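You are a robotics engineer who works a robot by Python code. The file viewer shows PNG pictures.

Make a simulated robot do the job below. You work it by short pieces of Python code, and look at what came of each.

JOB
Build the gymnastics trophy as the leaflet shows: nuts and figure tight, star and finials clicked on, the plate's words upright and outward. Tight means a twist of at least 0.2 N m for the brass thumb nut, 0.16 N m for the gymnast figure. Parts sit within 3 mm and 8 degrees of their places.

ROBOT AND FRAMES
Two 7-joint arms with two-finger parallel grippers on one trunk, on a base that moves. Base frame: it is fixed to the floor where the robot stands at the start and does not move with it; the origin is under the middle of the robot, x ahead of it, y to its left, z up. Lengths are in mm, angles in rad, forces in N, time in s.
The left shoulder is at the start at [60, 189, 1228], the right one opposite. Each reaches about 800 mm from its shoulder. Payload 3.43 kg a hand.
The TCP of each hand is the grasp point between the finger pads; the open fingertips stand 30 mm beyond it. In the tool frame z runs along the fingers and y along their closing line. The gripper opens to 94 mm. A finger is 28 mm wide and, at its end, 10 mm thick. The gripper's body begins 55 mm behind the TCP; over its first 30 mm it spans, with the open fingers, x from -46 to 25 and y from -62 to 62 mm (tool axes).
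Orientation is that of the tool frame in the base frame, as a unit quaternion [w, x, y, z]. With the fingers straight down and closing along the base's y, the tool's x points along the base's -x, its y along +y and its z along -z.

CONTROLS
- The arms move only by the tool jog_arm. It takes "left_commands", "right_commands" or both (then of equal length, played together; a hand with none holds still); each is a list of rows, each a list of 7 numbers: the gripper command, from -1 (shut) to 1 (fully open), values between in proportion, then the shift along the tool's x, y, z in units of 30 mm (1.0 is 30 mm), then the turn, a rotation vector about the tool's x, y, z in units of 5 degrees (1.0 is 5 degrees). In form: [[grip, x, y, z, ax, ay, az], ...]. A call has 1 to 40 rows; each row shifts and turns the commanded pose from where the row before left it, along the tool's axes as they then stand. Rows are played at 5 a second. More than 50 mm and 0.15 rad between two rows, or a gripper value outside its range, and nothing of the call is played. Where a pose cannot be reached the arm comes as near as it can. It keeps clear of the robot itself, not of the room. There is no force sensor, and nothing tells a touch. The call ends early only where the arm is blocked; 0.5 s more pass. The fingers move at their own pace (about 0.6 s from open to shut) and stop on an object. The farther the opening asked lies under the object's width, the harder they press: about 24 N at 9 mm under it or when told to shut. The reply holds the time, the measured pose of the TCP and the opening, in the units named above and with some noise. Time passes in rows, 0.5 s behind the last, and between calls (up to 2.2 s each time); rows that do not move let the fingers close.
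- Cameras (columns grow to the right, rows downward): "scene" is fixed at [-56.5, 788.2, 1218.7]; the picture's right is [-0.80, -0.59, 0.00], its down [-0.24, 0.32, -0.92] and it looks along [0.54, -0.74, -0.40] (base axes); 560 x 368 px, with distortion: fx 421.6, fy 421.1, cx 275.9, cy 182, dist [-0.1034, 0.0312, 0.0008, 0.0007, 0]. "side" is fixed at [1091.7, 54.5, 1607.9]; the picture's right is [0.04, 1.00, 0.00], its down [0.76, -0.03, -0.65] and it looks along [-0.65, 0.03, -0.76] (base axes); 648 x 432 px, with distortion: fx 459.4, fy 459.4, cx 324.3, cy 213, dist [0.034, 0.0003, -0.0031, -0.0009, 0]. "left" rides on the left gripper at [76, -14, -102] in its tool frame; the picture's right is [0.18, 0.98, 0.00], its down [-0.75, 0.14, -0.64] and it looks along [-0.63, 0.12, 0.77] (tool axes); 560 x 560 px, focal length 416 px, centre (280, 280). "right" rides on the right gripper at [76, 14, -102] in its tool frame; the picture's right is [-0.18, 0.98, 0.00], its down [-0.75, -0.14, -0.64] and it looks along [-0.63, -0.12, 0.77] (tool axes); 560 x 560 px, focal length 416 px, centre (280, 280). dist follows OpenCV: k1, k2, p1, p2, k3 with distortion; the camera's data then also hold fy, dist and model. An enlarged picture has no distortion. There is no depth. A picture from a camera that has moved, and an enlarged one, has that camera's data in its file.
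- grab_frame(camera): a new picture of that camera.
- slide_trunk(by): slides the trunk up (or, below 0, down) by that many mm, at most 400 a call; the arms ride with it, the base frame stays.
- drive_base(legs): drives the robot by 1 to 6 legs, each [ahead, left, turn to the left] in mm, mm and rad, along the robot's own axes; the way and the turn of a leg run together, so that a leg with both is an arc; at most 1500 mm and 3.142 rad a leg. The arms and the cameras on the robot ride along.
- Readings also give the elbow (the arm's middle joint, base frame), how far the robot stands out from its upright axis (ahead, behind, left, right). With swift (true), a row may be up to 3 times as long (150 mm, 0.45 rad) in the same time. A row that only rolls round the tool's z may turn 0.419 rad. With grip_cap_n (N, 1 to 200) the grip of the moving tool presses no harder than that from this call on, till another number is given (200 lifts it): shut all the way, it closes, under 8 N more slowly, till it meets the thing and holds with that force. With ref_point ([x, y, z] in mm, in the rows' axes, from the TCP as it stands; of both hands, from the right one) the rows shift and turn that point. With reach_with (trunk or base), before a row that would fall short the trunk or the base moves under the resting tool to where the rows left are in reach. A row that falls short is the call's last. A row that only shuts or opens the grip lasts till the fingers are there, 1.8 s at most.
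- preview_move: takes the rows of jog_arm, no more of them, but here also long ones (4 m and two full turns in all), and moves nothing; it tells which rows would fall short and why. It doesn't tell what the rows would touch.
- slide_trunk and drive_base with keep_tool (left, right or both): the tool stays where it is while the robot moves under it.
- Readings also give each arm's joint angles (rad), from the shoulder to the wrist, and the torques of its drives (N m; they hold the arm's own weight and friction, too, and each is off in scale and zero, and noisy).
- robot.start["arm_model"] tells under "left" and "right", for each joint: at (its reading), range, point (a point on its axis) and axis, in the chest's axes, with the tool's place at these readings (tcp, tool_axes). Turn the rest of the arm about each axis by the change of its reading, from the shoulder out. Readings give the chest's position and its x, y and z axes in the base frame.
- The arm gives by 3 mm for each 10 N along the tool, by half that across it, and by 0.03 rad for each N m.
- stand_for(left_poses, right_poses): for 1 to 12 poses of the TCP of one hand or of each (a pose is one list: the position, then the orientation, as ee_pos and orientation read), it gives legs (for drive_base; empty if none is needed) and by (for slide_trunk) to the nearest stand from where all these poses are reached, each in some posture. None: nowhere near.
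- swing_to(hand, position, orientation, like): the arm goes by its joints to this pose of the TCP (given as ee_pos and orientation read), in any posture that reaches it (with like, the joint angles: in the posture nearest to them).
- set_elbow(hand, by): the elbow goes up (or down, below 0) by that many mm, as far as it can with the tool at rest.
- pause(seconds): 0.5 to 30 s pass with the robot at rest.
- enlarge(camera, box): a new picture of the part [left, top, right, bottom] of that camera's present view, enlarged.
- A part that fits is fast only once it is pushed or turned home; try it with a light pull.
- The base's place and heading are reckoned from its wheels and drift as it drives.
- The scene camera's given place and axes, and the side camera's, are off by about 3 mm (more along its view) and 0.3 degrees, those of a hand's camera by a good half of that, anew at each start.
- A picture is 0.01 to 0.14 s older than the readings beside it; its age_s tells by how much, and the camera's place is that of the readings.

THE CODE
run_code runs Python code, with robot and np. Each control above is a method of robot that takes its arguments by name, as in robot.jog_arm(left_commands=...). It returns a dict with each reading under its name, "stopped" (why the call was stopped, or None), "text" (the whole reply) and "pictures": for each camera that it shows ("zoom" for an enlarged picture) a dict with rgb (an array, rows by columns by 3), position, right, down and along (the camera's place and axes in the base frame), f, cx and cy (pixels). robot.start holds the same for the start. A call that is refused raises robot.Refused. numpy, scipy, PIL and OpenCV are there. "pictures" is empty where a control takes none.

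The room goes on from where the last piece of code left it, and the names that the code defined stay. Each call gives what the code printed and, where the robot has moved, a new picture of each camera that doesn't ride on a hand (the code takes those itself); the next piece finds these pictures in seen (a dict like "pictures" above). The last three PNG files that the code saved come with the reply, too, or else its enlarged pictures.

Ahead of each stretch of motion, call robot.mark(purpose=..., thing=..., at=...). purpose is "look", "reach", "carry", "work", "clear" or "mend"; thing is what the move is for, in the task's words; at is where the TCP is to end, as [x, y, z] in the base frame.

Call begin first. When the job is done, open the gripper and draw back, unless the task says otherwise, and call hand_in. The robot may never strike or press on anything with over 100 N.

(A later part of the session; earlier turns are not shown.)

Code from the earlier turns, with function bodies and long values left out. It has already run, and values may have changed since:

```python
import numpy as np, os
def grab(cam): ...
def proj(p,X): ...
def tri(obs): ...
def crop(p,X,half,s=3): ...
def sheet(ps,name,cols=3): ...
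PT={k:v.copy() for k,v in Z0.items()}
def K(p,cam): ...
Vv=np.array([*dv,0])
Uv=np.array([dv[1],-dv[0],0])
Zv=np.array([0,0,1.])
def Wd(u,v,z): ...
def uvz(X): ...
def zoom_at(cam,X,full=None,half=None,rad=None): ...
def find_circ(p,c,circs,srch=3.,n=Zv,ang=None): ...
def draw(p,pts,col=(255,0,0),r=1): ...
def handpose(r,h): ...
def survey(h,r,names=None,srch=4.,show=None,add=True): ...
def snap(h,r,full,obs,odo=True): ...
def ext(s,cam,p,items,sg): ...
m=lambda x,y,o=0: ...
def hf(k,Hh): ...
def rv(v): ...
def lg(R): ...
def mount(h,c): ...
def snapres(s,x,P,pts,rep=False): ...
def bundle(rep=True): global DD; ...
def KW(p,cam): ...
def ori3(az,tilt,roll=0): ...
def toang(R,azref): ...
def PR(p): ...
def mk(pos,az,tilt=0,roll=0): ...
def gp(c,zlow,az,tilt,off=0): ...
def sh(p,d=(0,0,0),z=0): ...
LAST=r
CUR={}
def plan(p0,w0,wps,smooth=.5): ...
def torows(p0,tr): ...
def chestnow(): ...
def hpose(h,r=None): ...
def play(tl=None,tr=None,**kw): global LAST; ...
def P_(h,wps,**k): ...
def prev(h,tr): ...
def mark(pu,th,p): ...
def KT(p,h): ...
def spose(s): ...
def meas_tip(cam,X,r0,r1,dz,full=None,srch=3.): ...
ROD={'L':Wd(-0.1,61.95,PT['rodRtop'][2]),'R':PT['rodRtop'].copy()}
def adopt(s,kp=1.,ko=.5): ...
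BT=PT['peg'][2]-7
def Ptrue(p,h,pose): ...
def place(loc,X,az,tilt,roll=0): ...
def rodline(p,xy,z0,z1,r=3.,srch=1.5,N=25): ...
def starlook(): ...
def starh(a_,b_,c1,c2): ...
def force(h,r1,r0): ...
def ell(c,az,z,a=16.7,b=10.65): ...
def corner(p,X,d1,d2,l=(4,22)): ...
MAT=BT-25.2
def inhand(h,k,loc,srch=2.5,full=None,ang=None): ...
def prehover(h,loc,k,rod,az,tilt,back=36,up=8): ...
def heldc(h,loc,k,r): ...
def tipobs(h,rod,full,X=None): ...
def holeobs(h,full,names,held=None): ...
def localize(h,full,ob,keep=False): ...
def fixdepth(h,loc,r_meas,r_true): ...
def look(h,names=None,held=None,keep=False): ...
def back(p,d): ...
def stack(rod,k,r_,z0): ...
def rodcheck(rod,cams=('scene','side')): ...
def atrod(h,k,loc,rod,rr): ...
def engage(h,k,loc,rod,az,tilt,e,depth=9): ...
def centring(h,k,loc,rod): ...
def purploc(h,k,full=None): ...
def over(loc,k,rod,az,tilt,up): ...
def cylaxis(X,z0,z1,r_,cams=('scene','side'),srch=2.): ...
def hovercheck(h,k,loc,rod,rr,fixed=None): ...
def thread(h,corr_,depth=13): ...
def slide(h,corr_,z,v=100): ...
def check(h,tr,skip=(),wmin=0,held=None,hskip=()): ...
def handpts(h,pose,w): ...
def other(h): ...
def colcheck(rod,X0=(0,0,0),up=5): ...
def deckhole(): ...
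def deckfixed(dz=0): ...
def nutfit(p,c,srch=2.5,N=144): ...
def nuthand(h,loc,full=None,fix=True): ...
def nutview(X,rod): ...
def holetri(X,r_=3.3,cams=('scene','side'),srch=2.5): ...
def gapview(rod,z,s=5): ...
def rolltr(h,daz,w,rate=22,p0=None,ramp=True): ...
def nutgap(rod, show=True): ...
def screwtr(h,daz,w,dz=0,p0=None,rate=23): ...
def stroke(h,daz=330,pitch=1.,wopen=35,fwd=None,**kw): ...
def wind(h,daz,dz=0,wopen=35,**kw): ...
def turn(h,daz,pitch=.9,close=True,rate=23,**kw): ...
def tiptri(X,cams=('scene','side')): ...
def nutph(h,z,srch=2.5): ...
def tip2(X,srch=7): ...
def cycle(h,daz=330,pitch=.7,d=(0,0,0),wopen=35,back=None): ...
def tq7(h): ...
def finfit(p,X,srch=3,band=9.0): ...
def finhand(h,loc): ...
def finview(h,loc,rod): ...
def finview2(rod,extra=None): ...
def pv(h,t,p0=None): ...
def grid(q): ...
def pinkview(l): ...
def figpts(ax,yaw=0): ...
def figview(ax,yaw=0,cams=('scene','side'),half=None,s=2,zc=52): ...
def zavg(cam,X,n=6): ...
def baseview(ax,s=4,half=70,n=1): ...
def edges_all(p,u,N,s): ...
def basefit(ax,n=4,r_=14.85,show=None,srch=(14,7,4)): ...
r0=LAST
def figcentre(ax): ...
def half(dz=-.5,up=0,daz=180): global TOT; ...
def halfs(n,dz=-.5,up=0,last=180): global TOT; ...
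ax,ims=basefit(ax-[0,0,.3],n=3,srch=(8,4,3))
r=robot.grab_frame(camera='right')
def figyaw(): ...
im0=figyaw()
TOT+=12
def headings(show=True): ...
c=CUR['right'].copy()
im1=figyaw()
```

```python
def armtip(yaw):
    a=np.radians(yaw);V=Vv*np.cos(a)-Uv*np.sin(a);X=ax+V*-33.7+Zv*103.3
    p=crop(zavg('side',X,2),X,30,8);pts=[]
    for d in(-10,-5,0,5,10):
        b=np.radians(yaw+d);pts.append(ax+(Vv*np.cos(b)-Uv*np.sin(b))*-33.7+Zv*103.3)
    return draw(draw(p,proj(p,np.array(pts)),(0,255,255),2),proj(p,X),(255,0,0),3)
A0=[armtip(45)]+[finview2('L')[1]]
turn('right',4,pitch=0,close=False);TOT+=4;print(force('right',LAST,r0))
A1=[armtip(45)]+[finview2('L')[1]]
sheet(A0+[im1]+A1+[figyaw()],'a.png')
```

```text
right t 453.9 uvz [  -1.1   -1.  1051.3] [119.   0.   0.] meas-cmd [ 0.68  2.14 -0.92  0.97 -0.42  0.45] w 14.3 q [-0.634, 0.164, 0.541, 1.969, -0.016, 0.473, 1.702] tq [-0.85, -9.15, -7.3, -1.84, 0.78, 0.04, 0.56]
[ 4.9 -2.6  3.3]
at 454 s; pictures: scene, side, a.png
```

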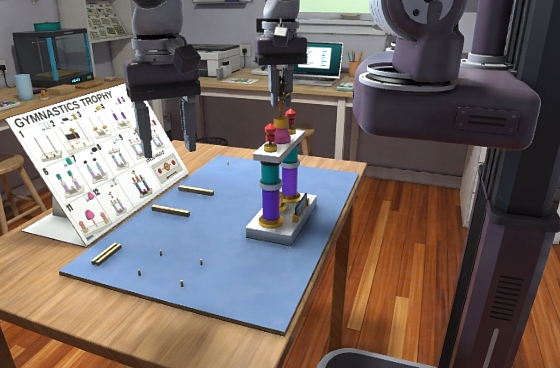

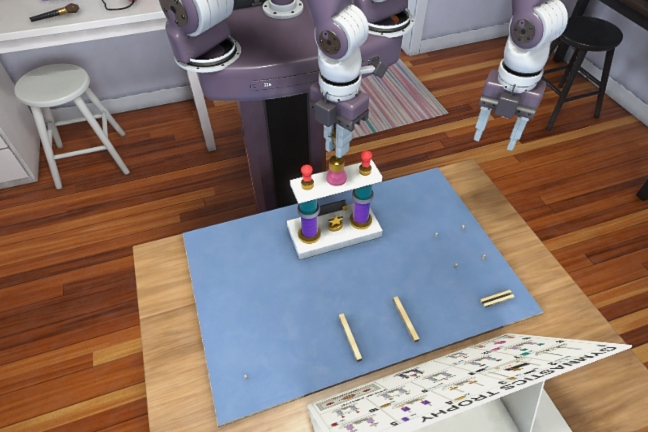

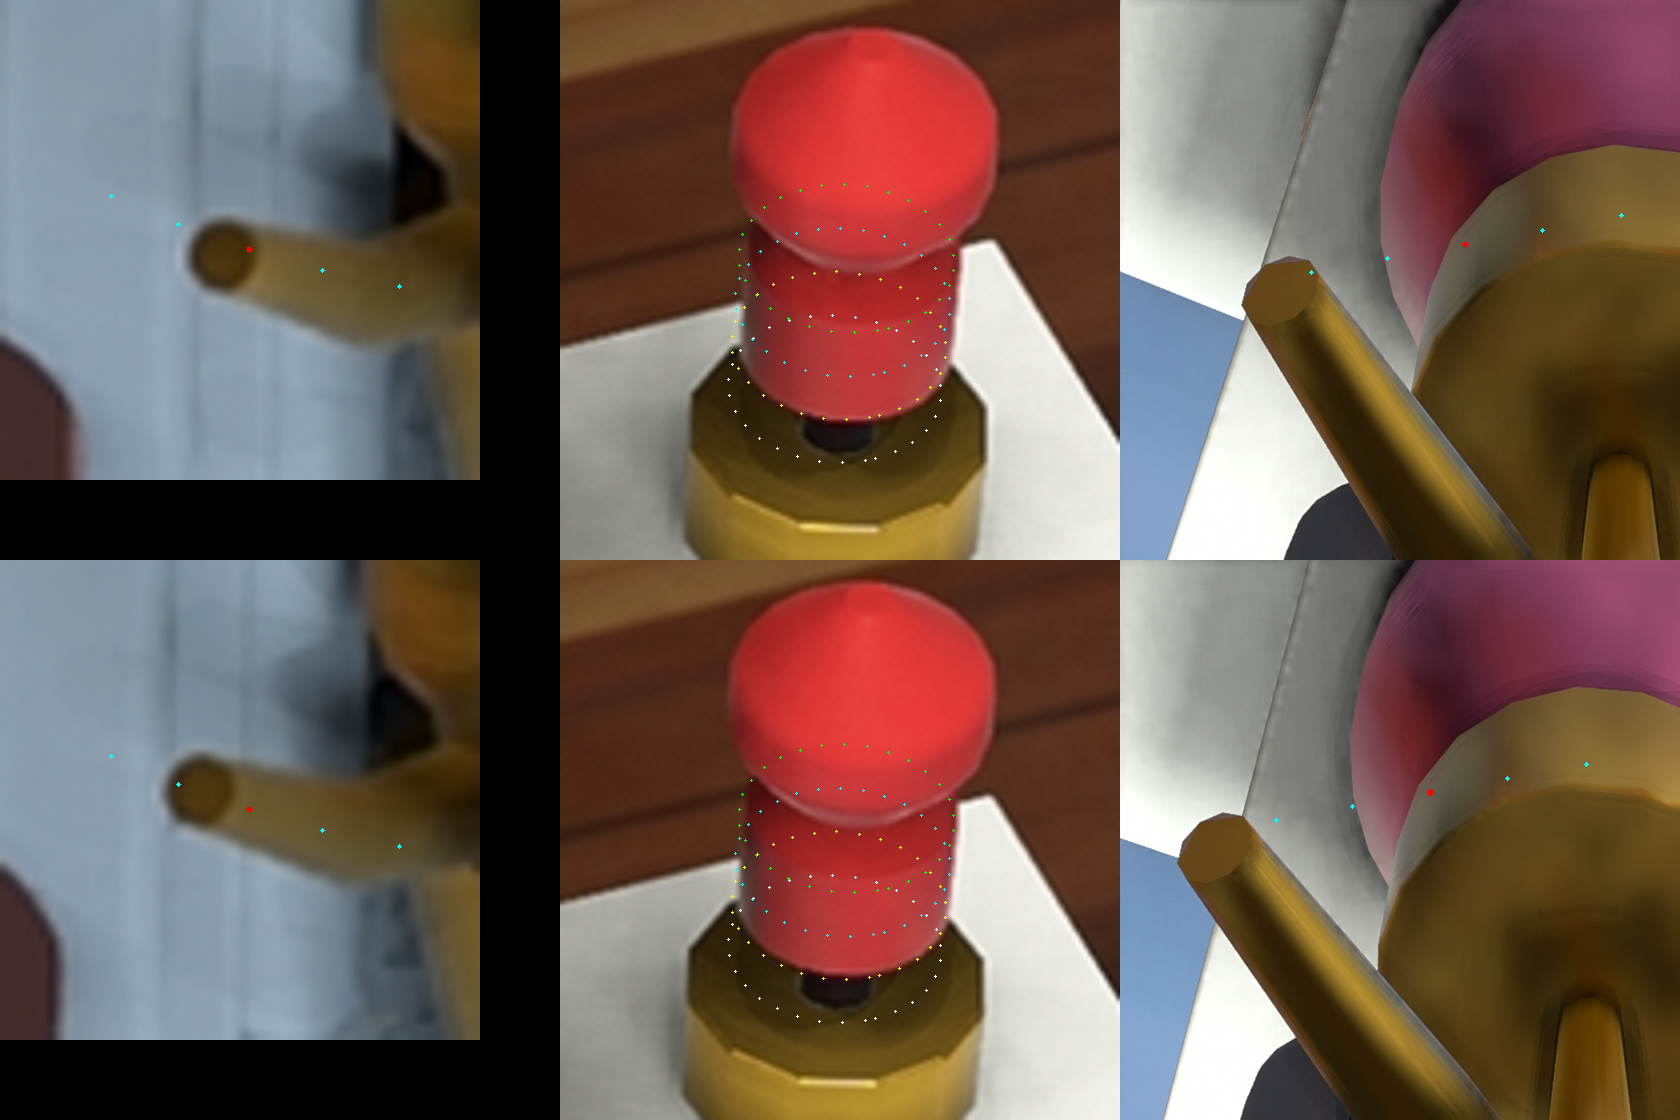

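```python
mark('mend','gymnast figure',sh(CUR['right'],z=4.3))
play(tr=screwtr('right',45,0,.1,rate=12));print(force('right',LAST,r0))
sheet([armtip(70),finview2('L')[1],figyaw()],'a.png')
```

```text
right t 455.2 uvz [  -1.1   -1.  1051.4] [164.   0.   0.] meas-cmd [ 0.87  0.94  0.08 -0.54  0.11 -0.69] w 10.7 q [-0.623, 0.152, 0.548, 1.981, 0.017, 0.45, 0.901] tq [-2.11, -7.99, -6.97, -2.38, 0.32, 0.37, -0.16]
[ 4.3 -1.7  3.8]
at 455 s; pictures: scene, side, a.png
```

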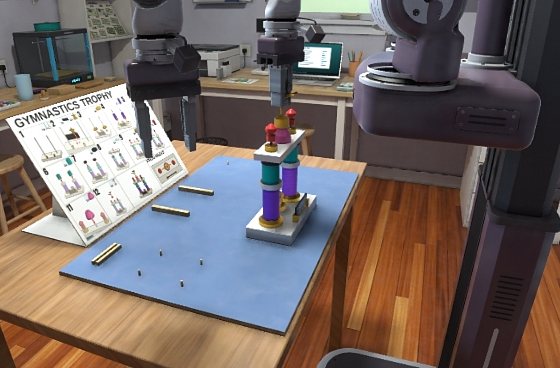

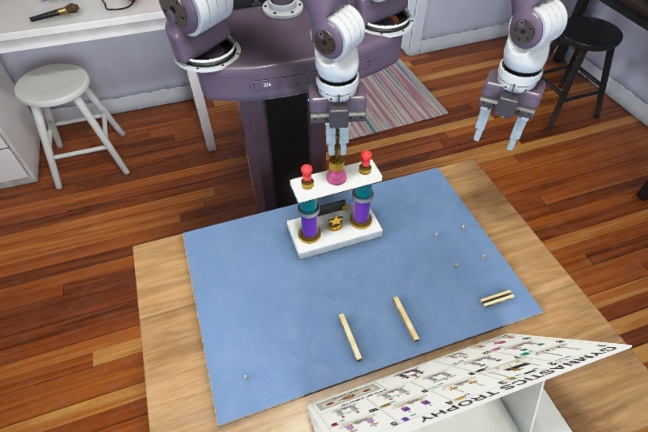

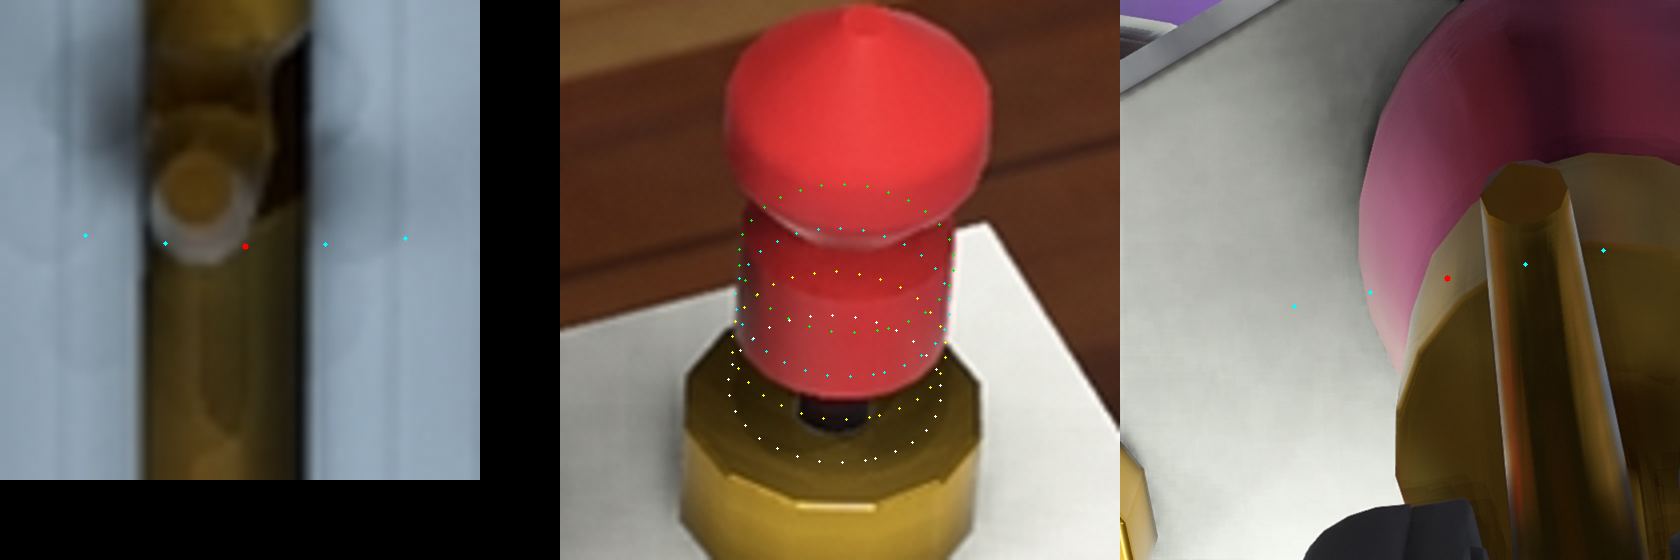

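```python
c=CUR['right'].copy()
play(tr=[(c,12),(c,16),(c,22),(c,32)])
ax,ims=basefit(ax,n=3,srch=(14,6,3))
d,im=figcentre(ax)
sheet([armtip(70),finview2('L')[1],figyaw(),ims[0],finview2('R')[1],im],'a.png')
```

```text
right t 457.0 uvz [  -1.1   -1.  1051.4] [164.   0.   0.] meas-cmd [-0.32  2.25 -0.92 -0.31  0.    0.  ] w 31.6 q [-0.63, 0.161, 0.545, 1.974, -0.002, 0.461, 0.92] tq [-0.47, -9.72, -8.17, -3.03, 0.03, -0.02, 0.02]
 base vs stud [  0.32   0.85 -11.88] gap 0.02 r 14.88 res [-0.03, -0.06, 0.15, 0.04, 0.02, -0.18]
  rim in tool [-1.68  0.46 57.65] world off [1.67 0.48] r 14.97 res 0.03
at 457 s; pictures: scene, side, a.png
```

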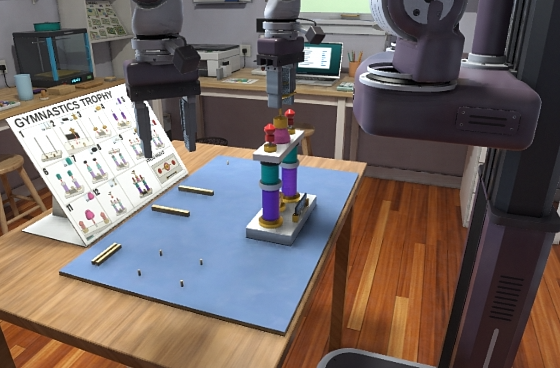

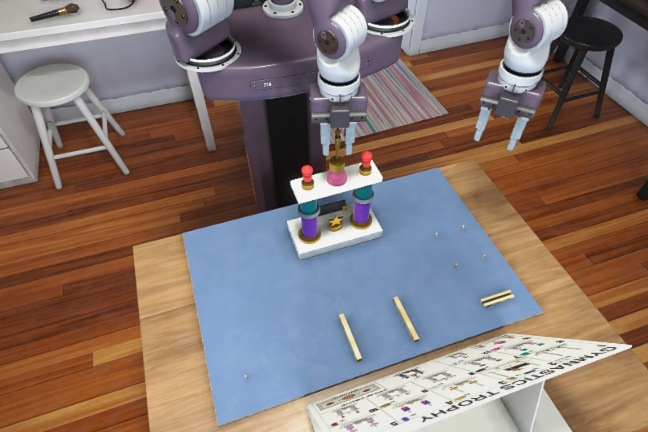

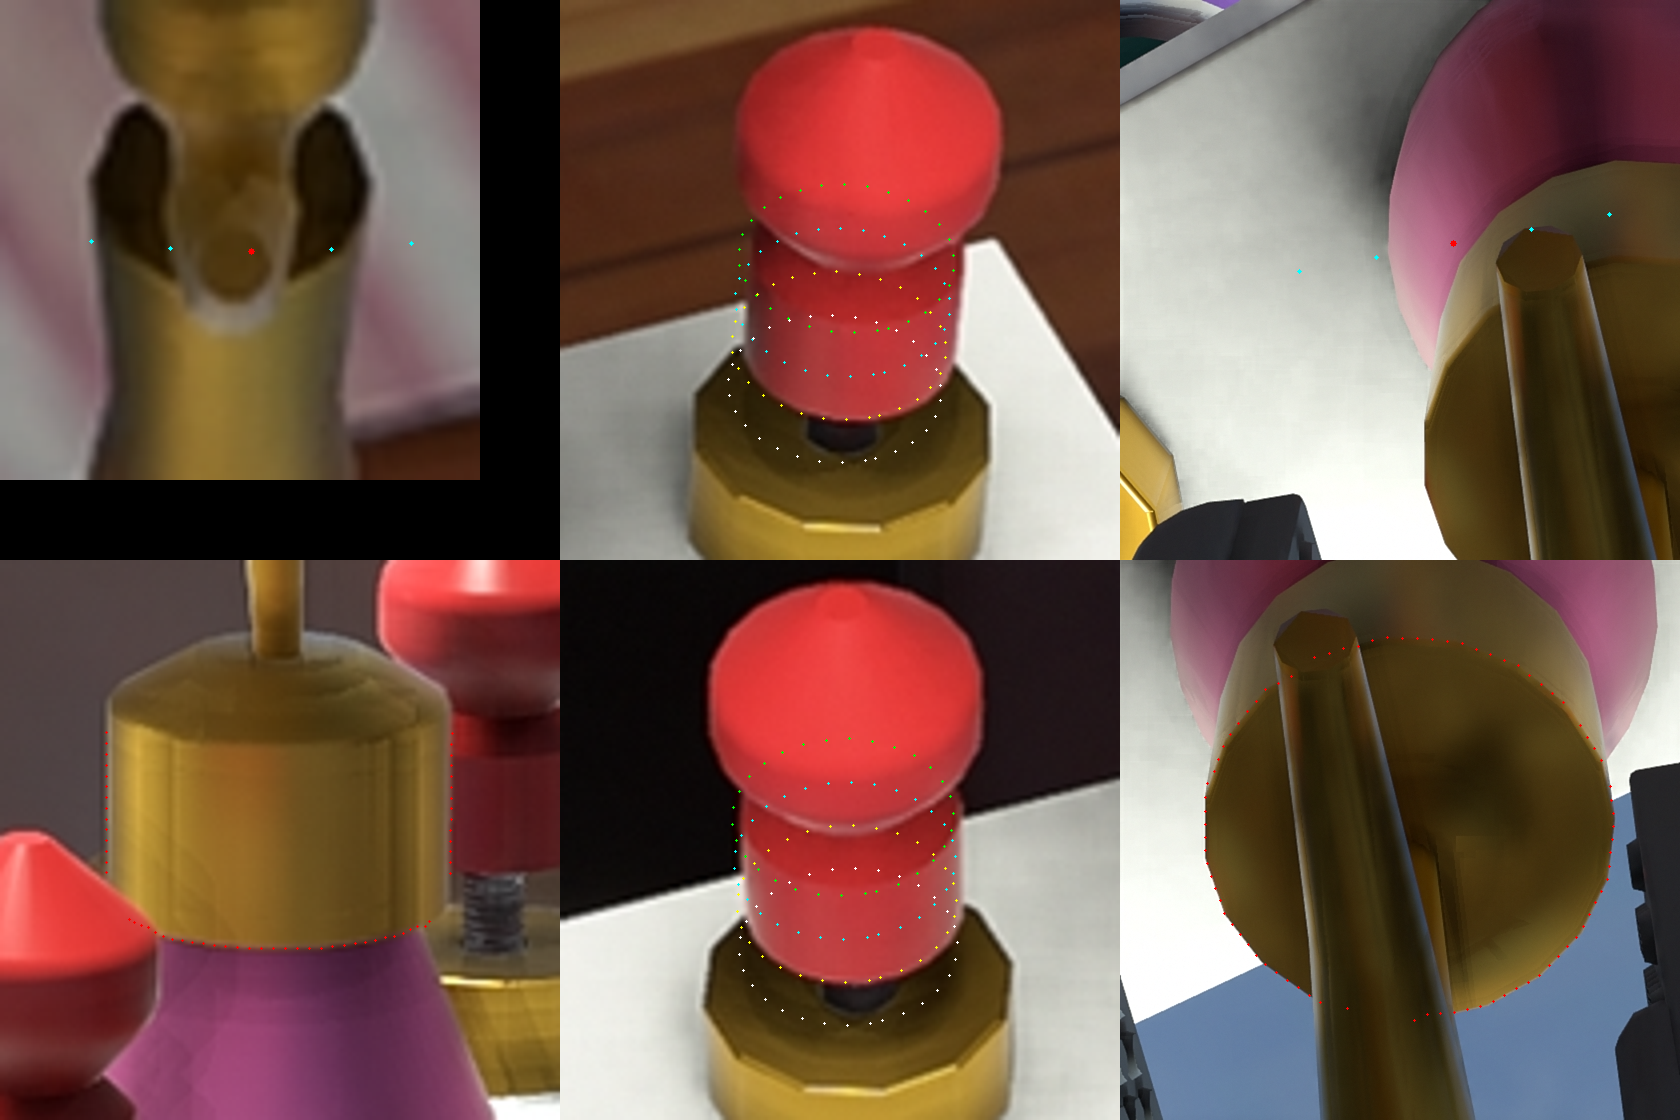

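```python
c=sh(CUR['right'],[.8,.4,.5])+[0,0,0,-3,0,0]
a=[(c,24),(c,0)]+screwtr('right',383-c[3],0,.6,p0=c)
t1=pv('right',a);print(t1)
if 'every' in t1:
    mark('mend','gymnast figure',sh(c,z=1.6));play(tr=a);print(force('right',LAST,r0))
    ax,ims=basefit(ax+[0,0,.6],n=3,srch=(14,6,3));im1=figyaw()
    c=CUR['right'].copy();a=[(c,94)]+screwtr('right',-333,94,0,p0=c);p=a[-1][0];a+=[(p,0)]
    if LAST['right_width']>9 and np.linalg.norm((ax-ROD['S'])[:2])<3:
        play(tr=a);print(force('right',LAST,r0))
        ax,ims2=basefit(ax,n=3,srch=(14,6,3))
        sheet(ims+[im1]+ims2+[grab('right')],'a.png')
```

```text
every row is in reach
right t 460.4 uvz [  -0.2   -0.9 1052.5] [383.   0.   0.] meas-cmd [-1.12  2.45 -2.32  0.28 -0.23 -0.28] w 13.3 q [-0.634, 0.164, 0.541, 1.969, -0.012, 0.471, -2.897] tq [0.47, -10.42, -9.97, -4.82, -0.1, -0.25, -0.04]
[-2.6 -0.3 -2.9]
 base vs stud [  0.49   0.87 -11.3 ] gap 0.60 r 14.89 res [-0.03, -0.02, 0.25, 0.03, 0.02, -0.18]
right t 465.3 uvz [  -0.2   -0.9 1052.5] [50.  0.  0.] meas-cmd [-2.13  1.06 -1.82 -0.2  -0.44 -0.26] w 12.5 q [-0.632, 0.154, 0.557, 1.962, -0.01, 0.473, 2.918] tq [0.29, -10.36, -8.71, -3.92, 0.02, -0.51, -0.06]
[-2.  -1.3  0.9]
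 base vs stud [  0.53   0.79 -11.26] gap 0.64 r 14.87 res [-0.06, 0.04, 0.09, 0.08, -0.0, 0.1]
at 465 s; pictures: scene, side, a.png
```

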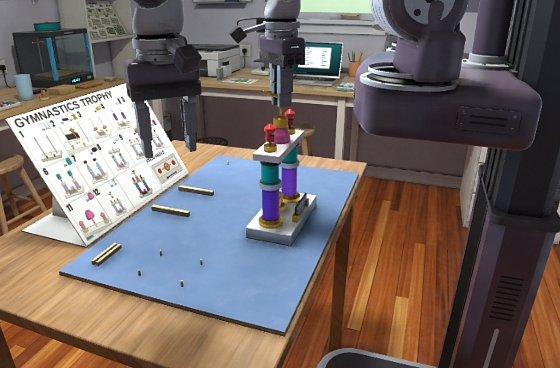

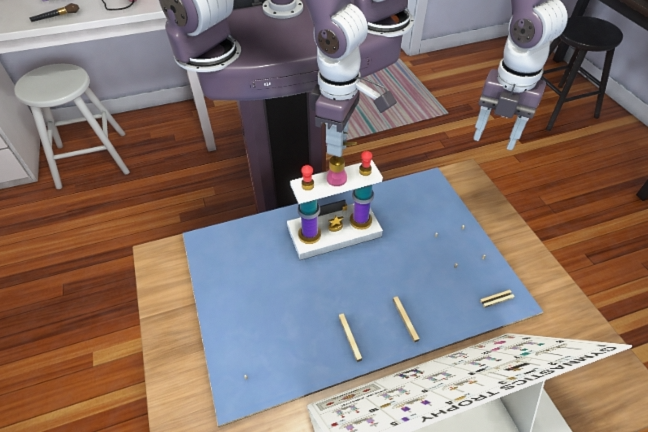

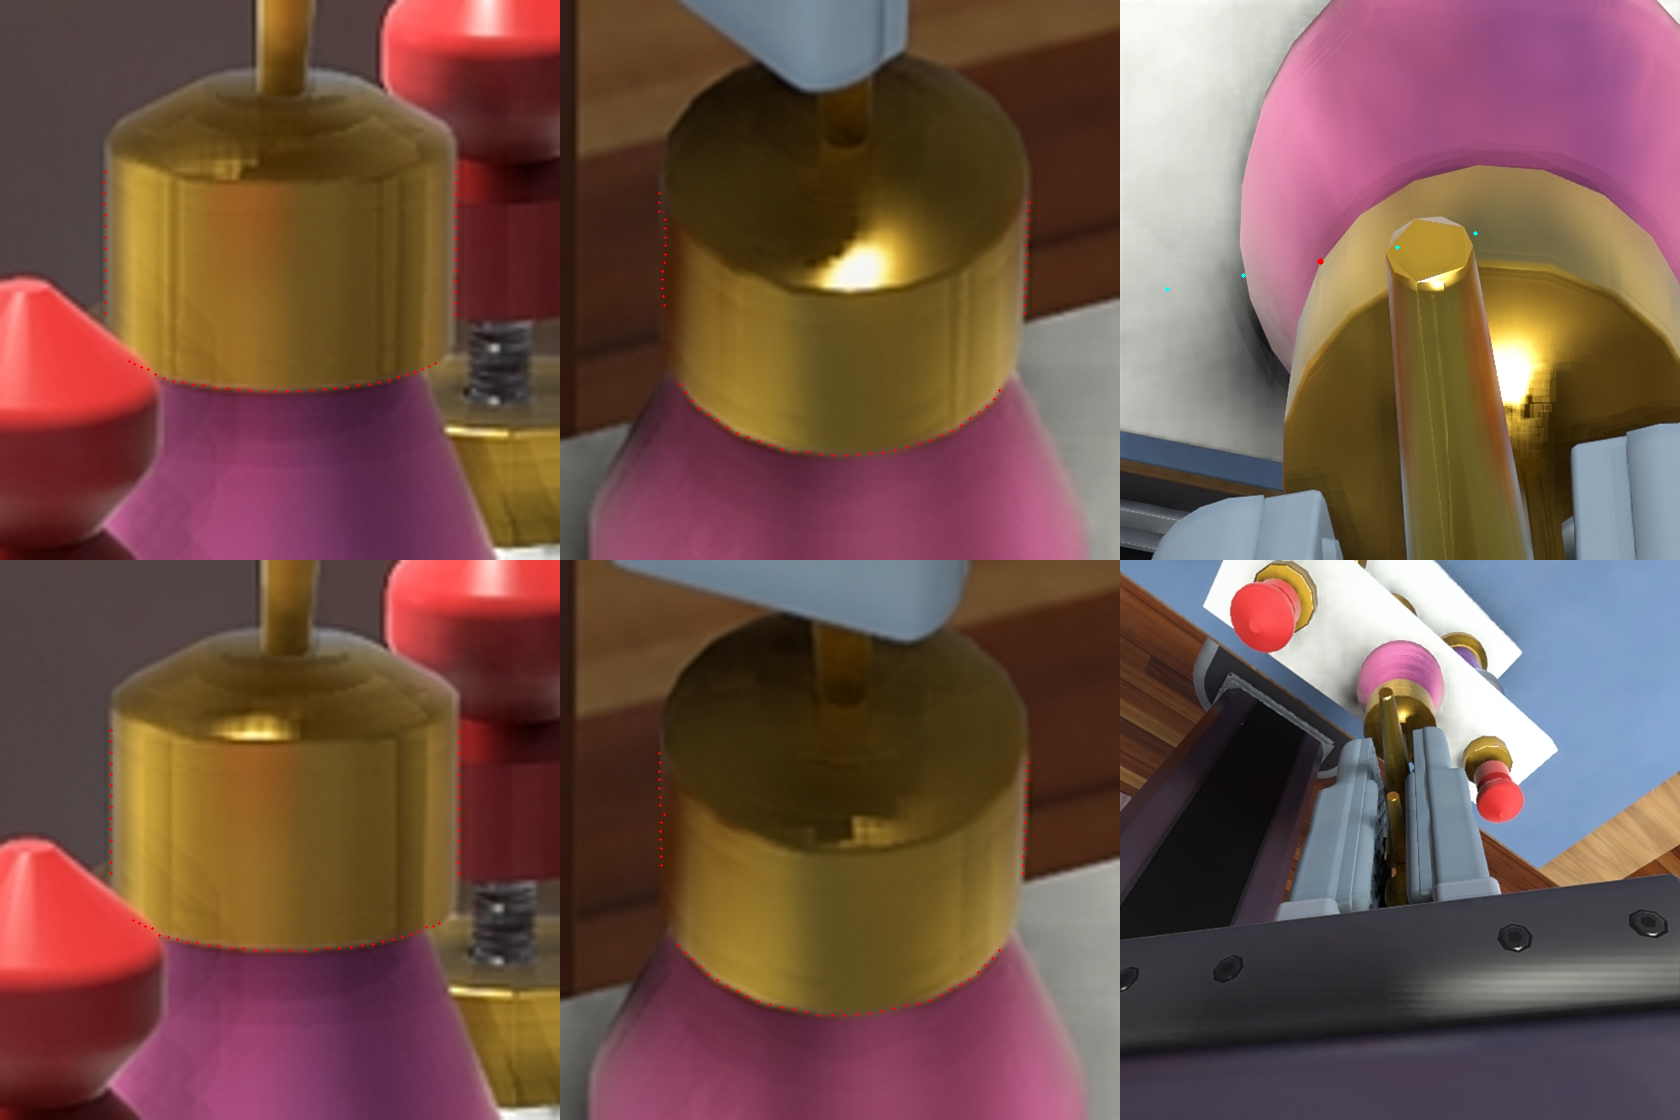

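```python
mark('mend','gymnast figure',sh(CUR['right'],z=4))
def outturn():
    c=CUR['right'].copy();a=screwtr('right',333,0,.95,p0=c);p=a[-1][0];a+=[(p,94)]+screwtr('right',-333,94,.2,p0=p);p=a[-1][0];a+=[(p,0)]
    return play(tr=a)
for i in range(3):
    ok=outturn();ax,ims=basefit(ax+[0,0,1],n=2,srch=(14,6,3))
    if not(ok and 10<LAST['right_width']<15 and np.linalg.norm((ax-ROD['S'])[:2])<3): print('halt');break
else:
    play(tr=screwtr('right',245,0,.55));print(force('right',LAST,r0));ax,ims=basefit(ax+[0,0,.55],n=4,srch=(14,6,3))
sheet(ims+[figyaw(),grab('right')],'a.png',2)
```

```text
right t 473.6 uvz [  -0.2   -0.9 1053.7] [50.  0.  0.] meas-cmd [-0.82  1.65 -1.17 -0.27 -0.03 -0.25] w 12.6 q [-0.63, 0.166, 0.539, 1.976, -0.007, 0.463, 2.915] tq [0.16, -10.81, -9.36, -4.56, 0.07, -0.73, -0.03]
 base vs stud [  0.53   0.86 -10.28] gap 1.62 r 14.85 res [-0.02, 0.01, 0.04, 0.06, 0.0, 0.02]
right t 482.0 uvz [  -0.2   -0.9 1054.8] [50.  0.  0.] meas-cmd [-1.73  0.55 -0.62 -0.11 -0.06 -0.1 ] w 12.1 q [-0.628, 0.15, 0.555, 1.967, -0.007, 0.471, 2.909] tq [-0.58, -10.14, -9.35, -4.51, 0.03, -0.71, -0.04]
 base vs stud [ 0.7   0.94 -9.31] gap 2.59 r 14.85 res [-0.02, -0.01, 0.06, 0.08, 0.02, -0.03]
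right t 490.5 uvz [  -0.2   -0.9 1056. ] [50.  0.  0.] meas-cmd [ 0.15 -1.96 -1.37 -0.11  0.19 -0.54] w 10.6 q [-0.63, 0.134, 0.569, 1.965, -0.019, 0.466, 2.922] tq [-1.48, -9.75, -9.33, -4.95, 0.53, -0.72, -0.08]
 base vs stud [ 2.01  0.43 -8.27] gap 3.63 r 14.90 res [-0.04, 0.07, 0.06, 0.11, 0.0, 0.18]
right t 493.3 uvz [  -0.2   -0.9 1056.5] [295.   0.   0.] meas-cmd [-0.22  2.24 -1.12  0.09 -0.06 -0.15] w 10.0 q [-0.627, 0.147, 0.555, 1.958, 0.002, 0.483, -1.381] tq [0.0, -9.22, -7.79, -3.56, -0.17, -0.44, -0.01]
[-2.6 -0.7  3.9]
 base vs stud [ 2.23 -0.02 -6.73] gap 5.17 r 14.99 res [-0.01, -0.01, 0.04, 0.02, 0.03, -0.01]
at 493 s; pictures: scene, side, a.png
```

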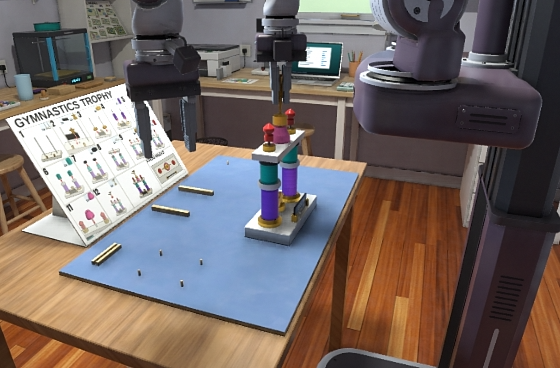

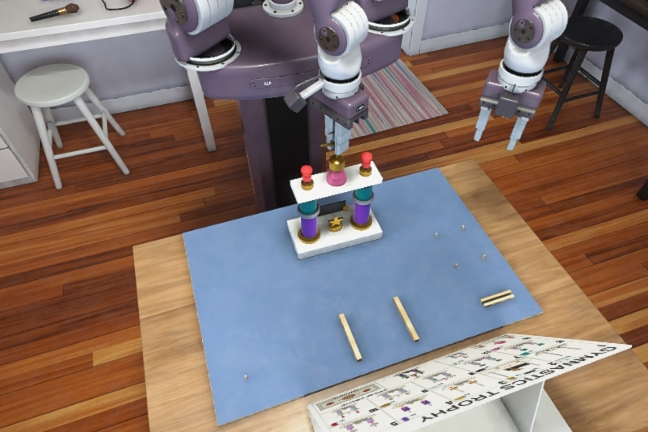

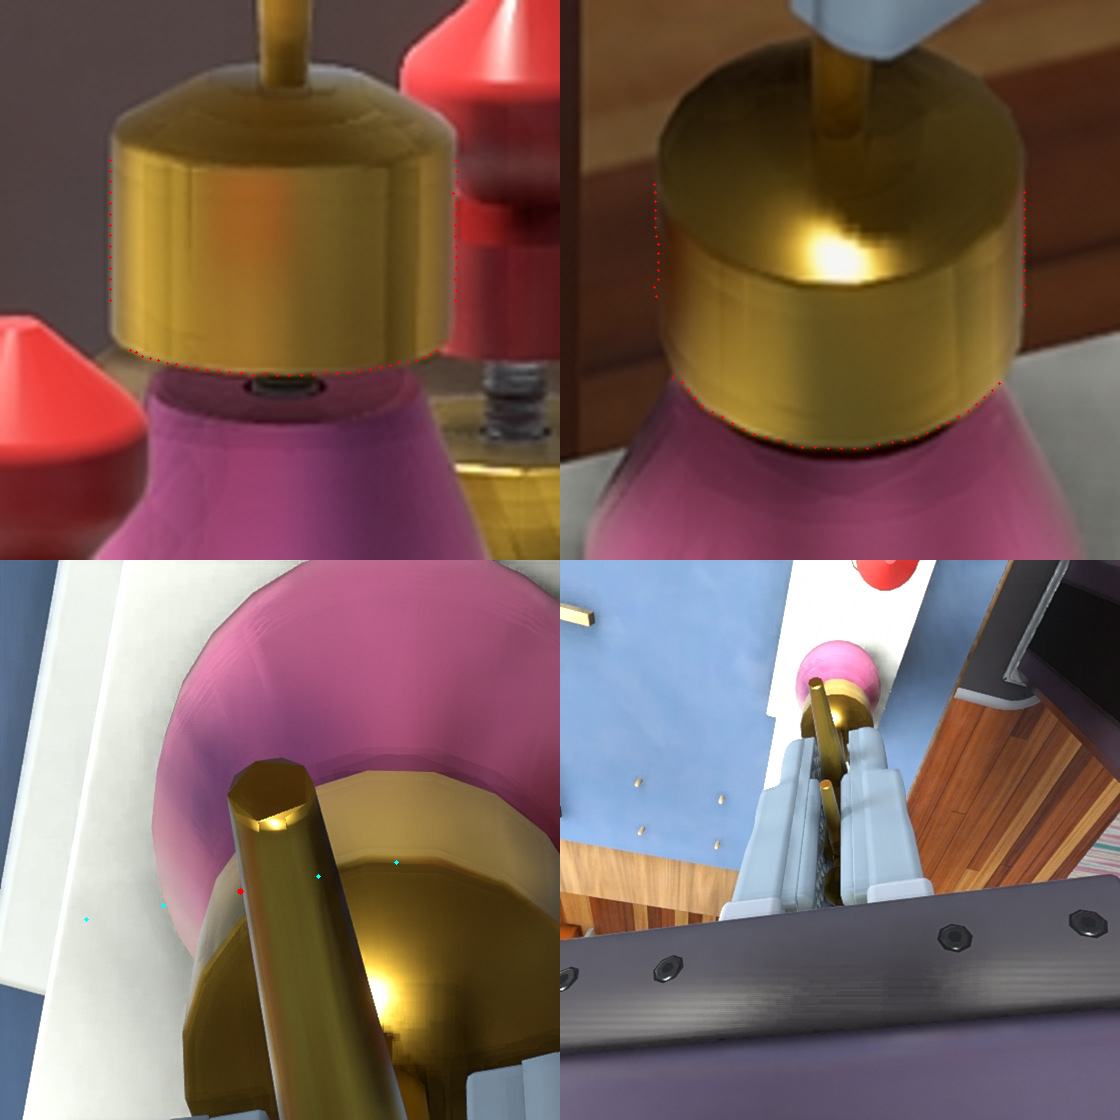

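```python
def fintops():
    out={}
    for k in('L','R'):
        X=ROD[k]+[0,0,24.4];obs=[]
        for cam in('scene','side'):
            p=zavg(cam,X,2);c_,s_=find_circ(p,X,[(2,0),(11,-9),(9,-34.3)] if cam=='side' else [(2,0),(11,-9),(11,-13),(9,-34.3),(9,-24)],7);obs.append((p,proj(p,c_)))
        Y,er=tri(obs);out[k]=Y;print('  fin',k,'d uvz',(uvz(Y)-uvz(X)).round(2),er)
    return out
FT=fintops()
ims=[]
for cam in('scene','side'):
    X=Wd(0,0,BT+5);full=grab(cam);p=K(zoom_at(cam,X,full,rad=125),cam)
    P=np.array([PT[k] for k in('b1','b2','b3','b4')]);P2=np.array([Wd(u,v,z) for u in(-57.5,41.5) for v in(-99,99) for z in(MAT,BT)])
    ims.append(draw(draw(p,proj(p,P2),(0,255,0),2),proj(p,P),(255,0,0),2))
sheet(ims+finview2('L')+finview2('R'),'a.png',2)
```

```text
fin L d uvz [ 3.24 -0.42  0.18] [0.11, 0.11]
  fin R d uvz [ 0.84 -0.48  0.22] [0.18, 0.18]
at 493 s; pictures: a.png
```

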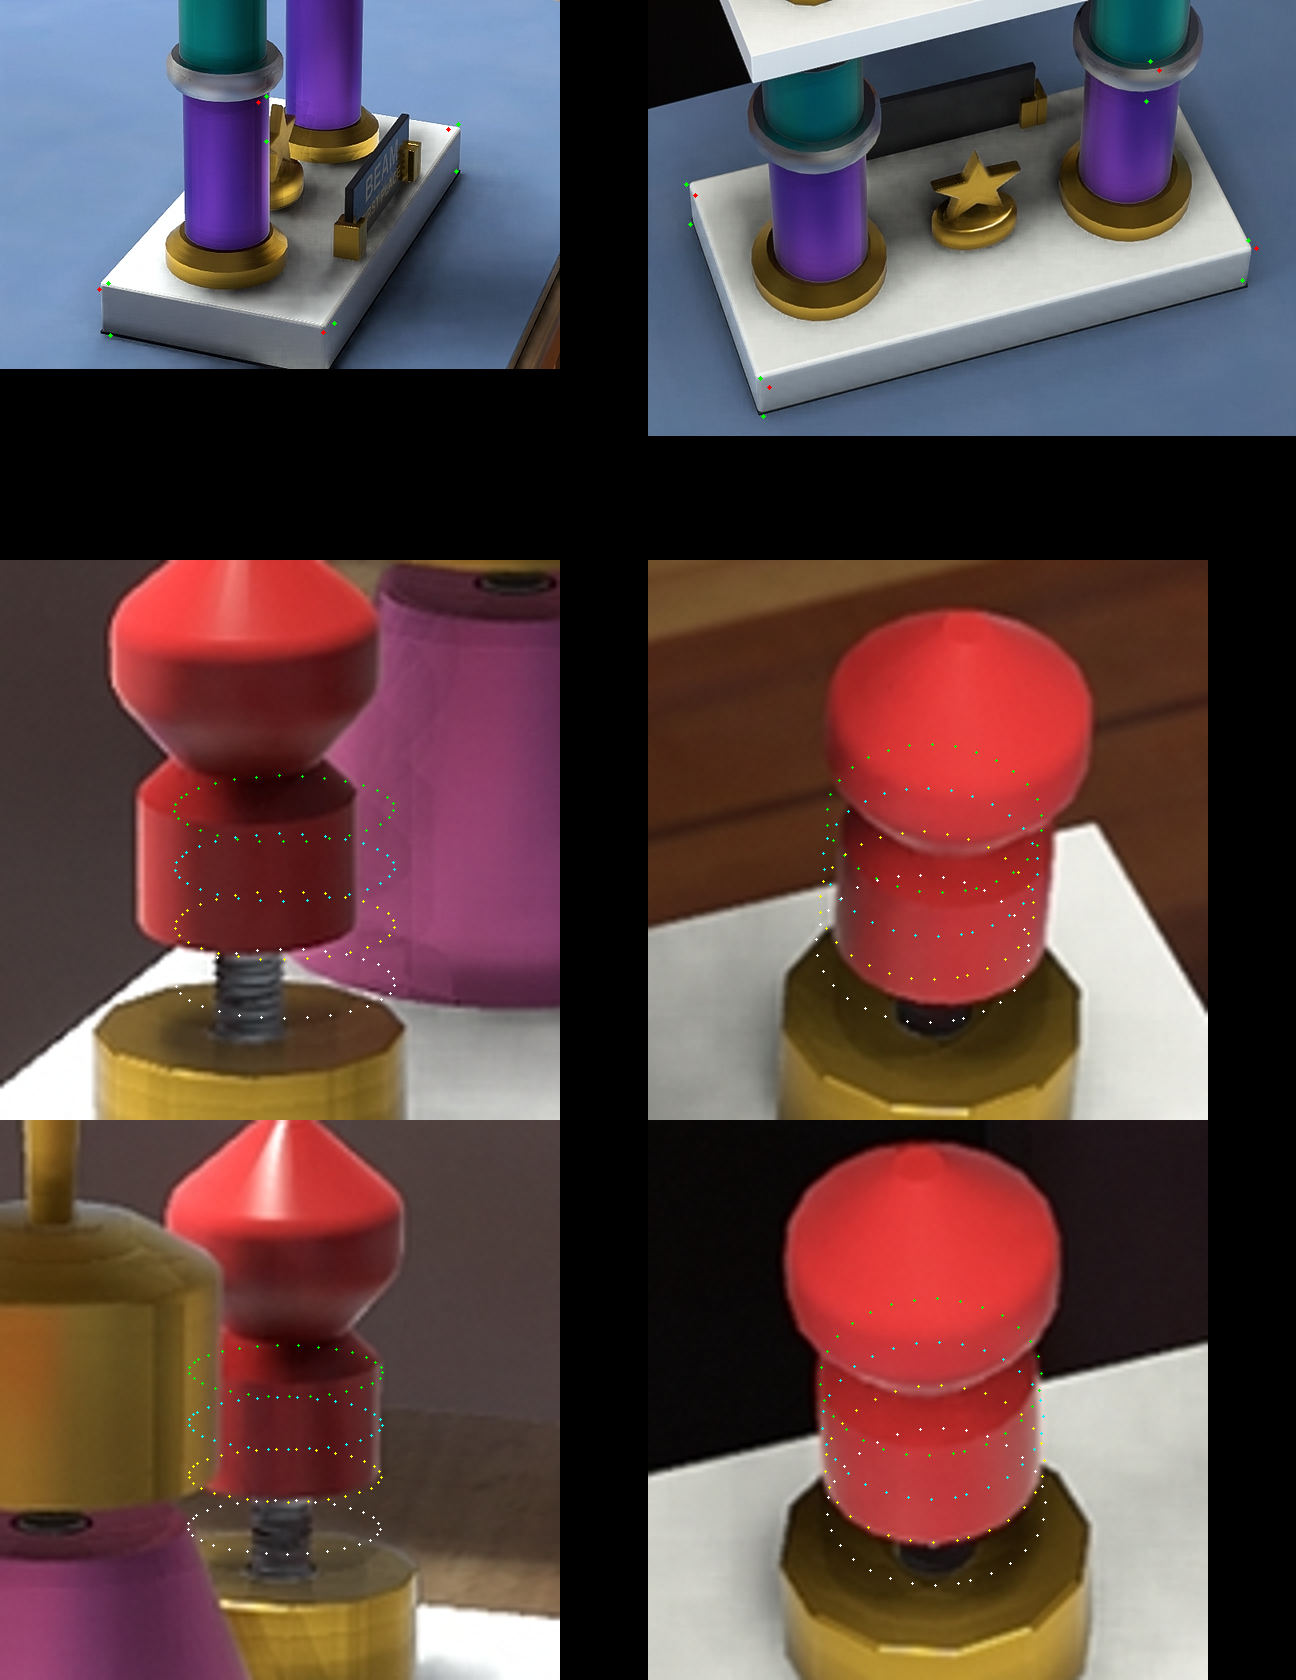

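```python
SA=(FT['L']+FT['R'])/2;SA[2]=ROD['S'][2];SA[:2]+=(ROD['S']-(ROD['L']+ROD['R'])/2)[:2];print('stud now',SA-ROD['S'])
TY=np.degrees(np.arctan2(-(uvz(FT['L'])-uvz(FT['R']))[0],(uvz(FT['L'])-uvz(FT['R']))[1]));print('trophy yaw',TY)
d,im=figcentre(ax)
ims=figview(ax,293-90,half=200,s=2)
sheet(ims,'b.png');sheet([im],'a.png')
```

```text
stud now [2.08255815 0.15441285 0.        ]
trophy yaw -1.2008021420151893
  rim in tool [ 1.88 -0.72 57.6 ] world off [ 1.79 -0.92] r 14.90 res 0.02
at 493 s; pictures: b.png, a.png
```

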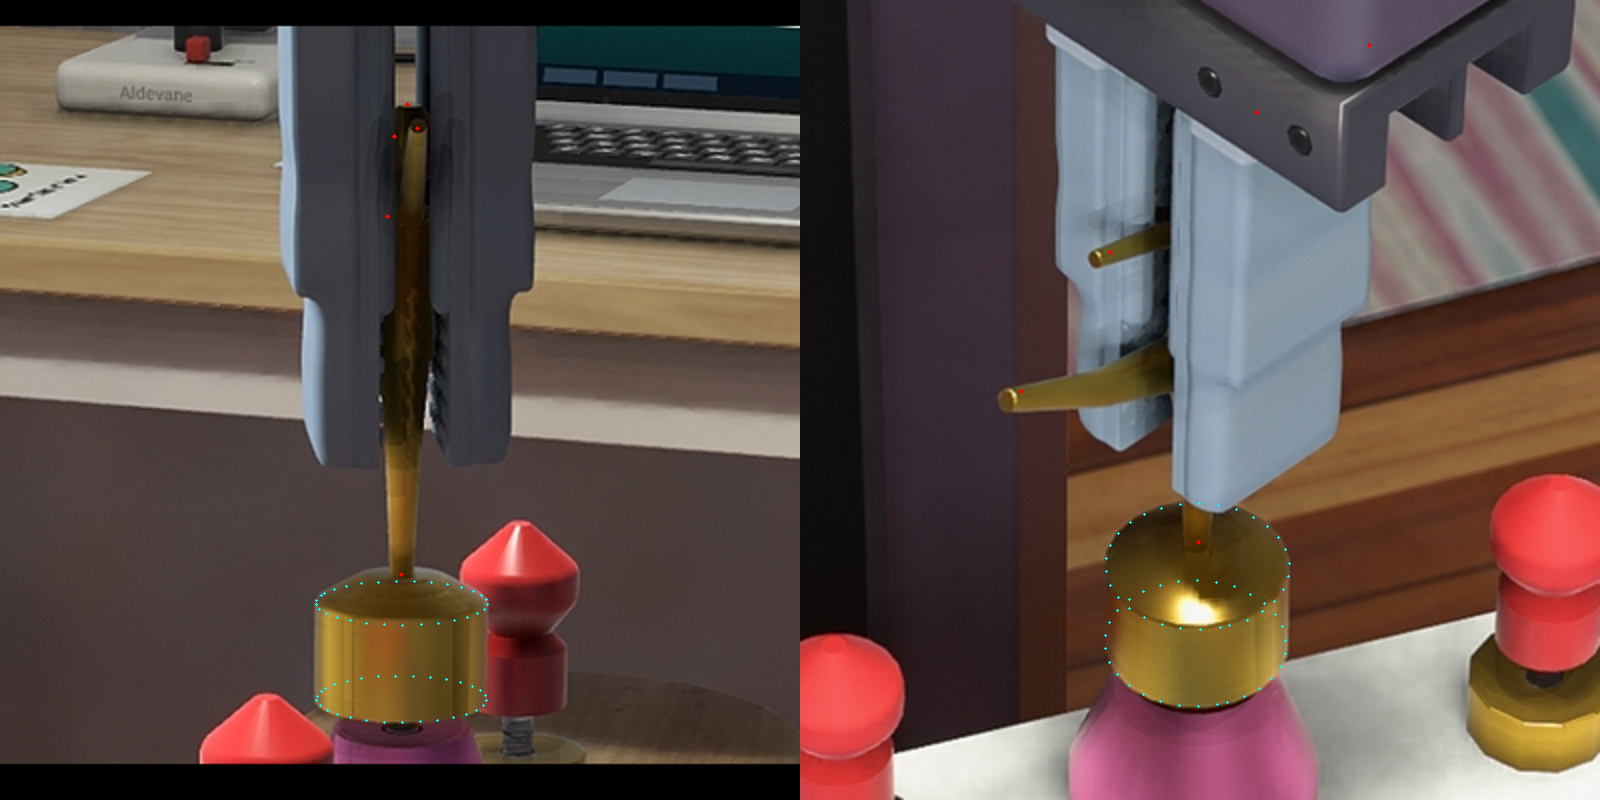

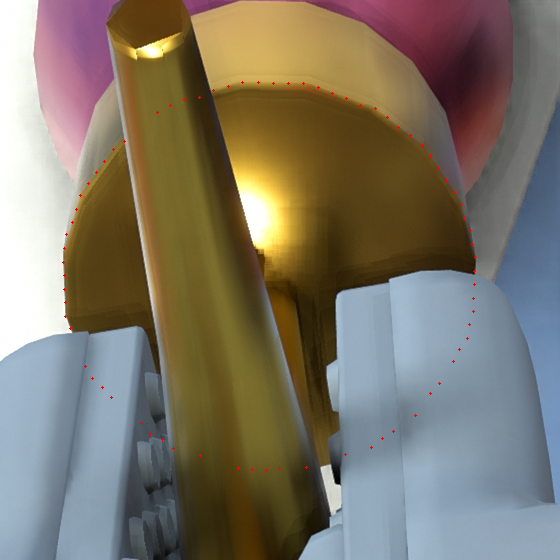

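```python
r0=LAST
locG=np.array([2.0,-.8,CUR['right'][2]-ax[2]]);t_,R=PR(CUR['right']);XB=t_+R@locG
def about(seq): return [(place(locG,XB+[0,0,dz_],az_,tl_),0) for dz_,az_,tl_ in seq]
mark('mend','gymnast figure',place(locG,XB+[0,0,3],202.3,1.6))
play(tr=about([(1.2,295,.5),(3,295,1.6)]));F=force('right',LAST,r0);print(F)
ax1,ims=basefit(ax+[0,0,3],n=3,srch=(14,6,3));FT=fintops()
if ax1[2]-ax[2]>2.2 and abs(FT['L'][2]-ROD['L'][2]-24.4)<.7:
    s=np.r_[.5,np.ones(11),.5];s=np.cumsum(s)/s.sum()
    play(tr=about([(3,295-92.7*k,1.6) for k in s]));print(force('right',LAST,r0))
    ax,ims=basefit(ax1,n=3,srch=(14,6,3));FT=fintops()
    sheet(figview(ax,198.8-90,half=200,s=2),'b.png')
sheet(ims+[figyaw()],'a.png')
```

```text
right t 494.0 uvz [  -1.1    1.  1059.4] [295.    1.6   0. ] meas-cmd [-0.52  1.89 -1.23  0.25  0.14  0.02] w 10.0 q [-0.653, 0.145, 0.552, 1.957, -0.063, 0.494, -1.297] tq [-0.2, -9.11, -8.73, -4.05, 0.05, -0.17, -0.03]
[ 1.8 -0.3 -3. ]
 base vs stud [ 2.14  0.31 -4.66] gap 7.24 r 14.86 res [-0.02, 0.03, 0.23, 0.04, 0.04, -0.1]
  fin L d uvz [ 3.07 -0.23  0.15] [0.06, 0.06]
  fin R d uvz [ 0.84 -0.48  0.22] [0.18, 0.18]
at 494 s; pictures: scene, side, a.png
```

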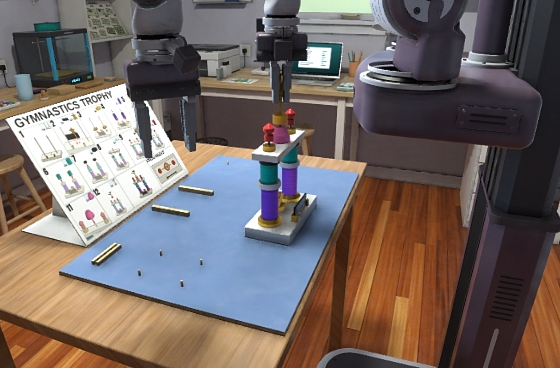

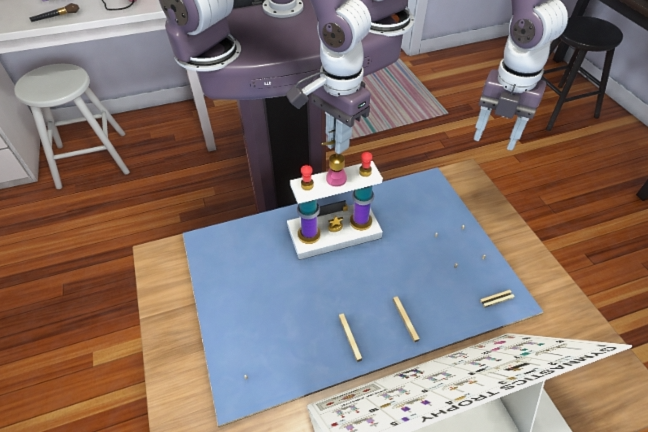

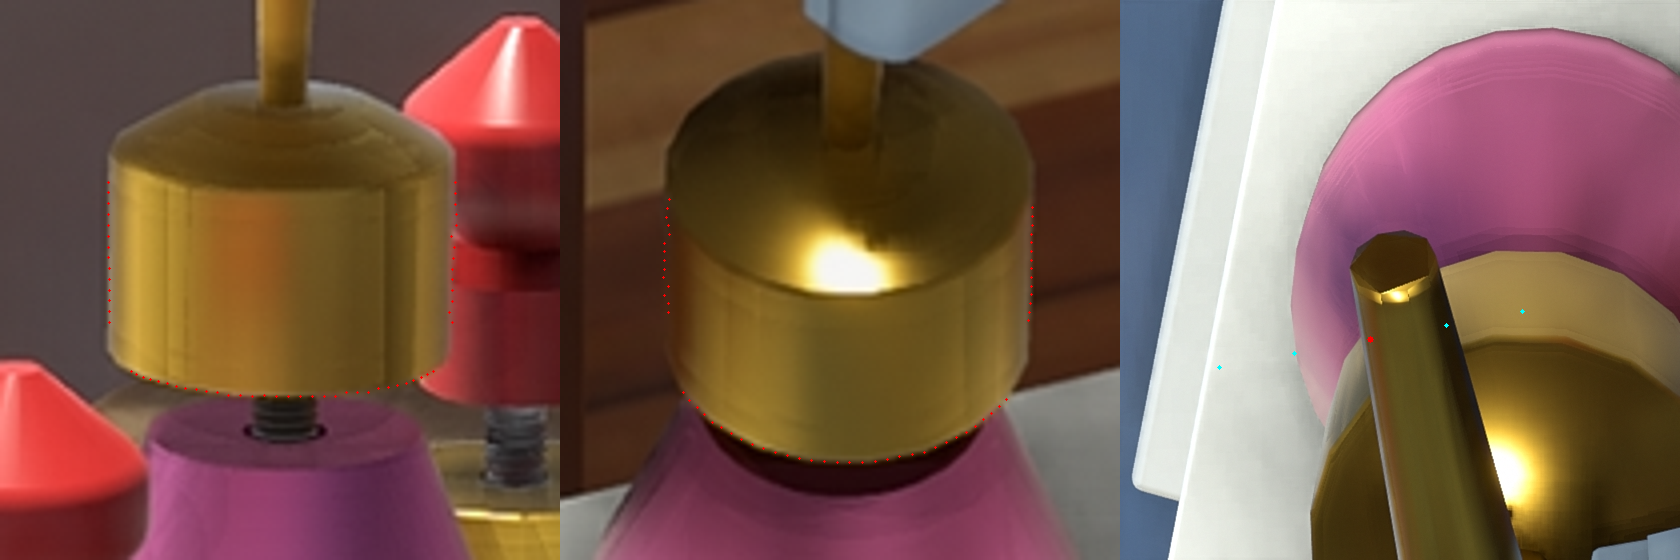

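```python
s=np.r_[.5,np.ones(11),.5];s=np.cumsum(s)/s.sum()
play(tr=about([(3,295-92.7*k,1.6) for k in s]));print(force('right',LAST,r0))
ax,ims=basefit(ax1,n=3,srch=(14,6,3));FT=fintops()
sheet(figview(ax,198.8-90,half=200,s=2),'b.png')
sheet(ims+[figyaw()],'a.png')
```

```text
right t 497.0 uvz [   4.9   -0.  1059.4] [202.3   1.6   0. ] meas-cmd [-0.31  2.27 -0.73 -0.26  0.47 -0.  ] w 10.0 q [-0.614, 0.169, 0.55, 1.915, 0.017, 0.543, 0.218] tq [0.39, -10.44, -9.39, -4.59, -0.11, -0.7, -0.01]
[-0.9 -1.  -3.5]
 base vs stud [ 2.35  0.21 -4.89] gap 7.01 r 14.93 res [-0.07, 0.0, 0.25, 0.04, 0.05, 0.02]
  fin L d uvz [ 3.22 -0.03  0.2 ] [0.04, 0.04]
  fin R d uvz [ 0.56 -0.56  0.31] [0.1, 0.1]
at 497 s; pictures: scene, side, b.png, a.png
```

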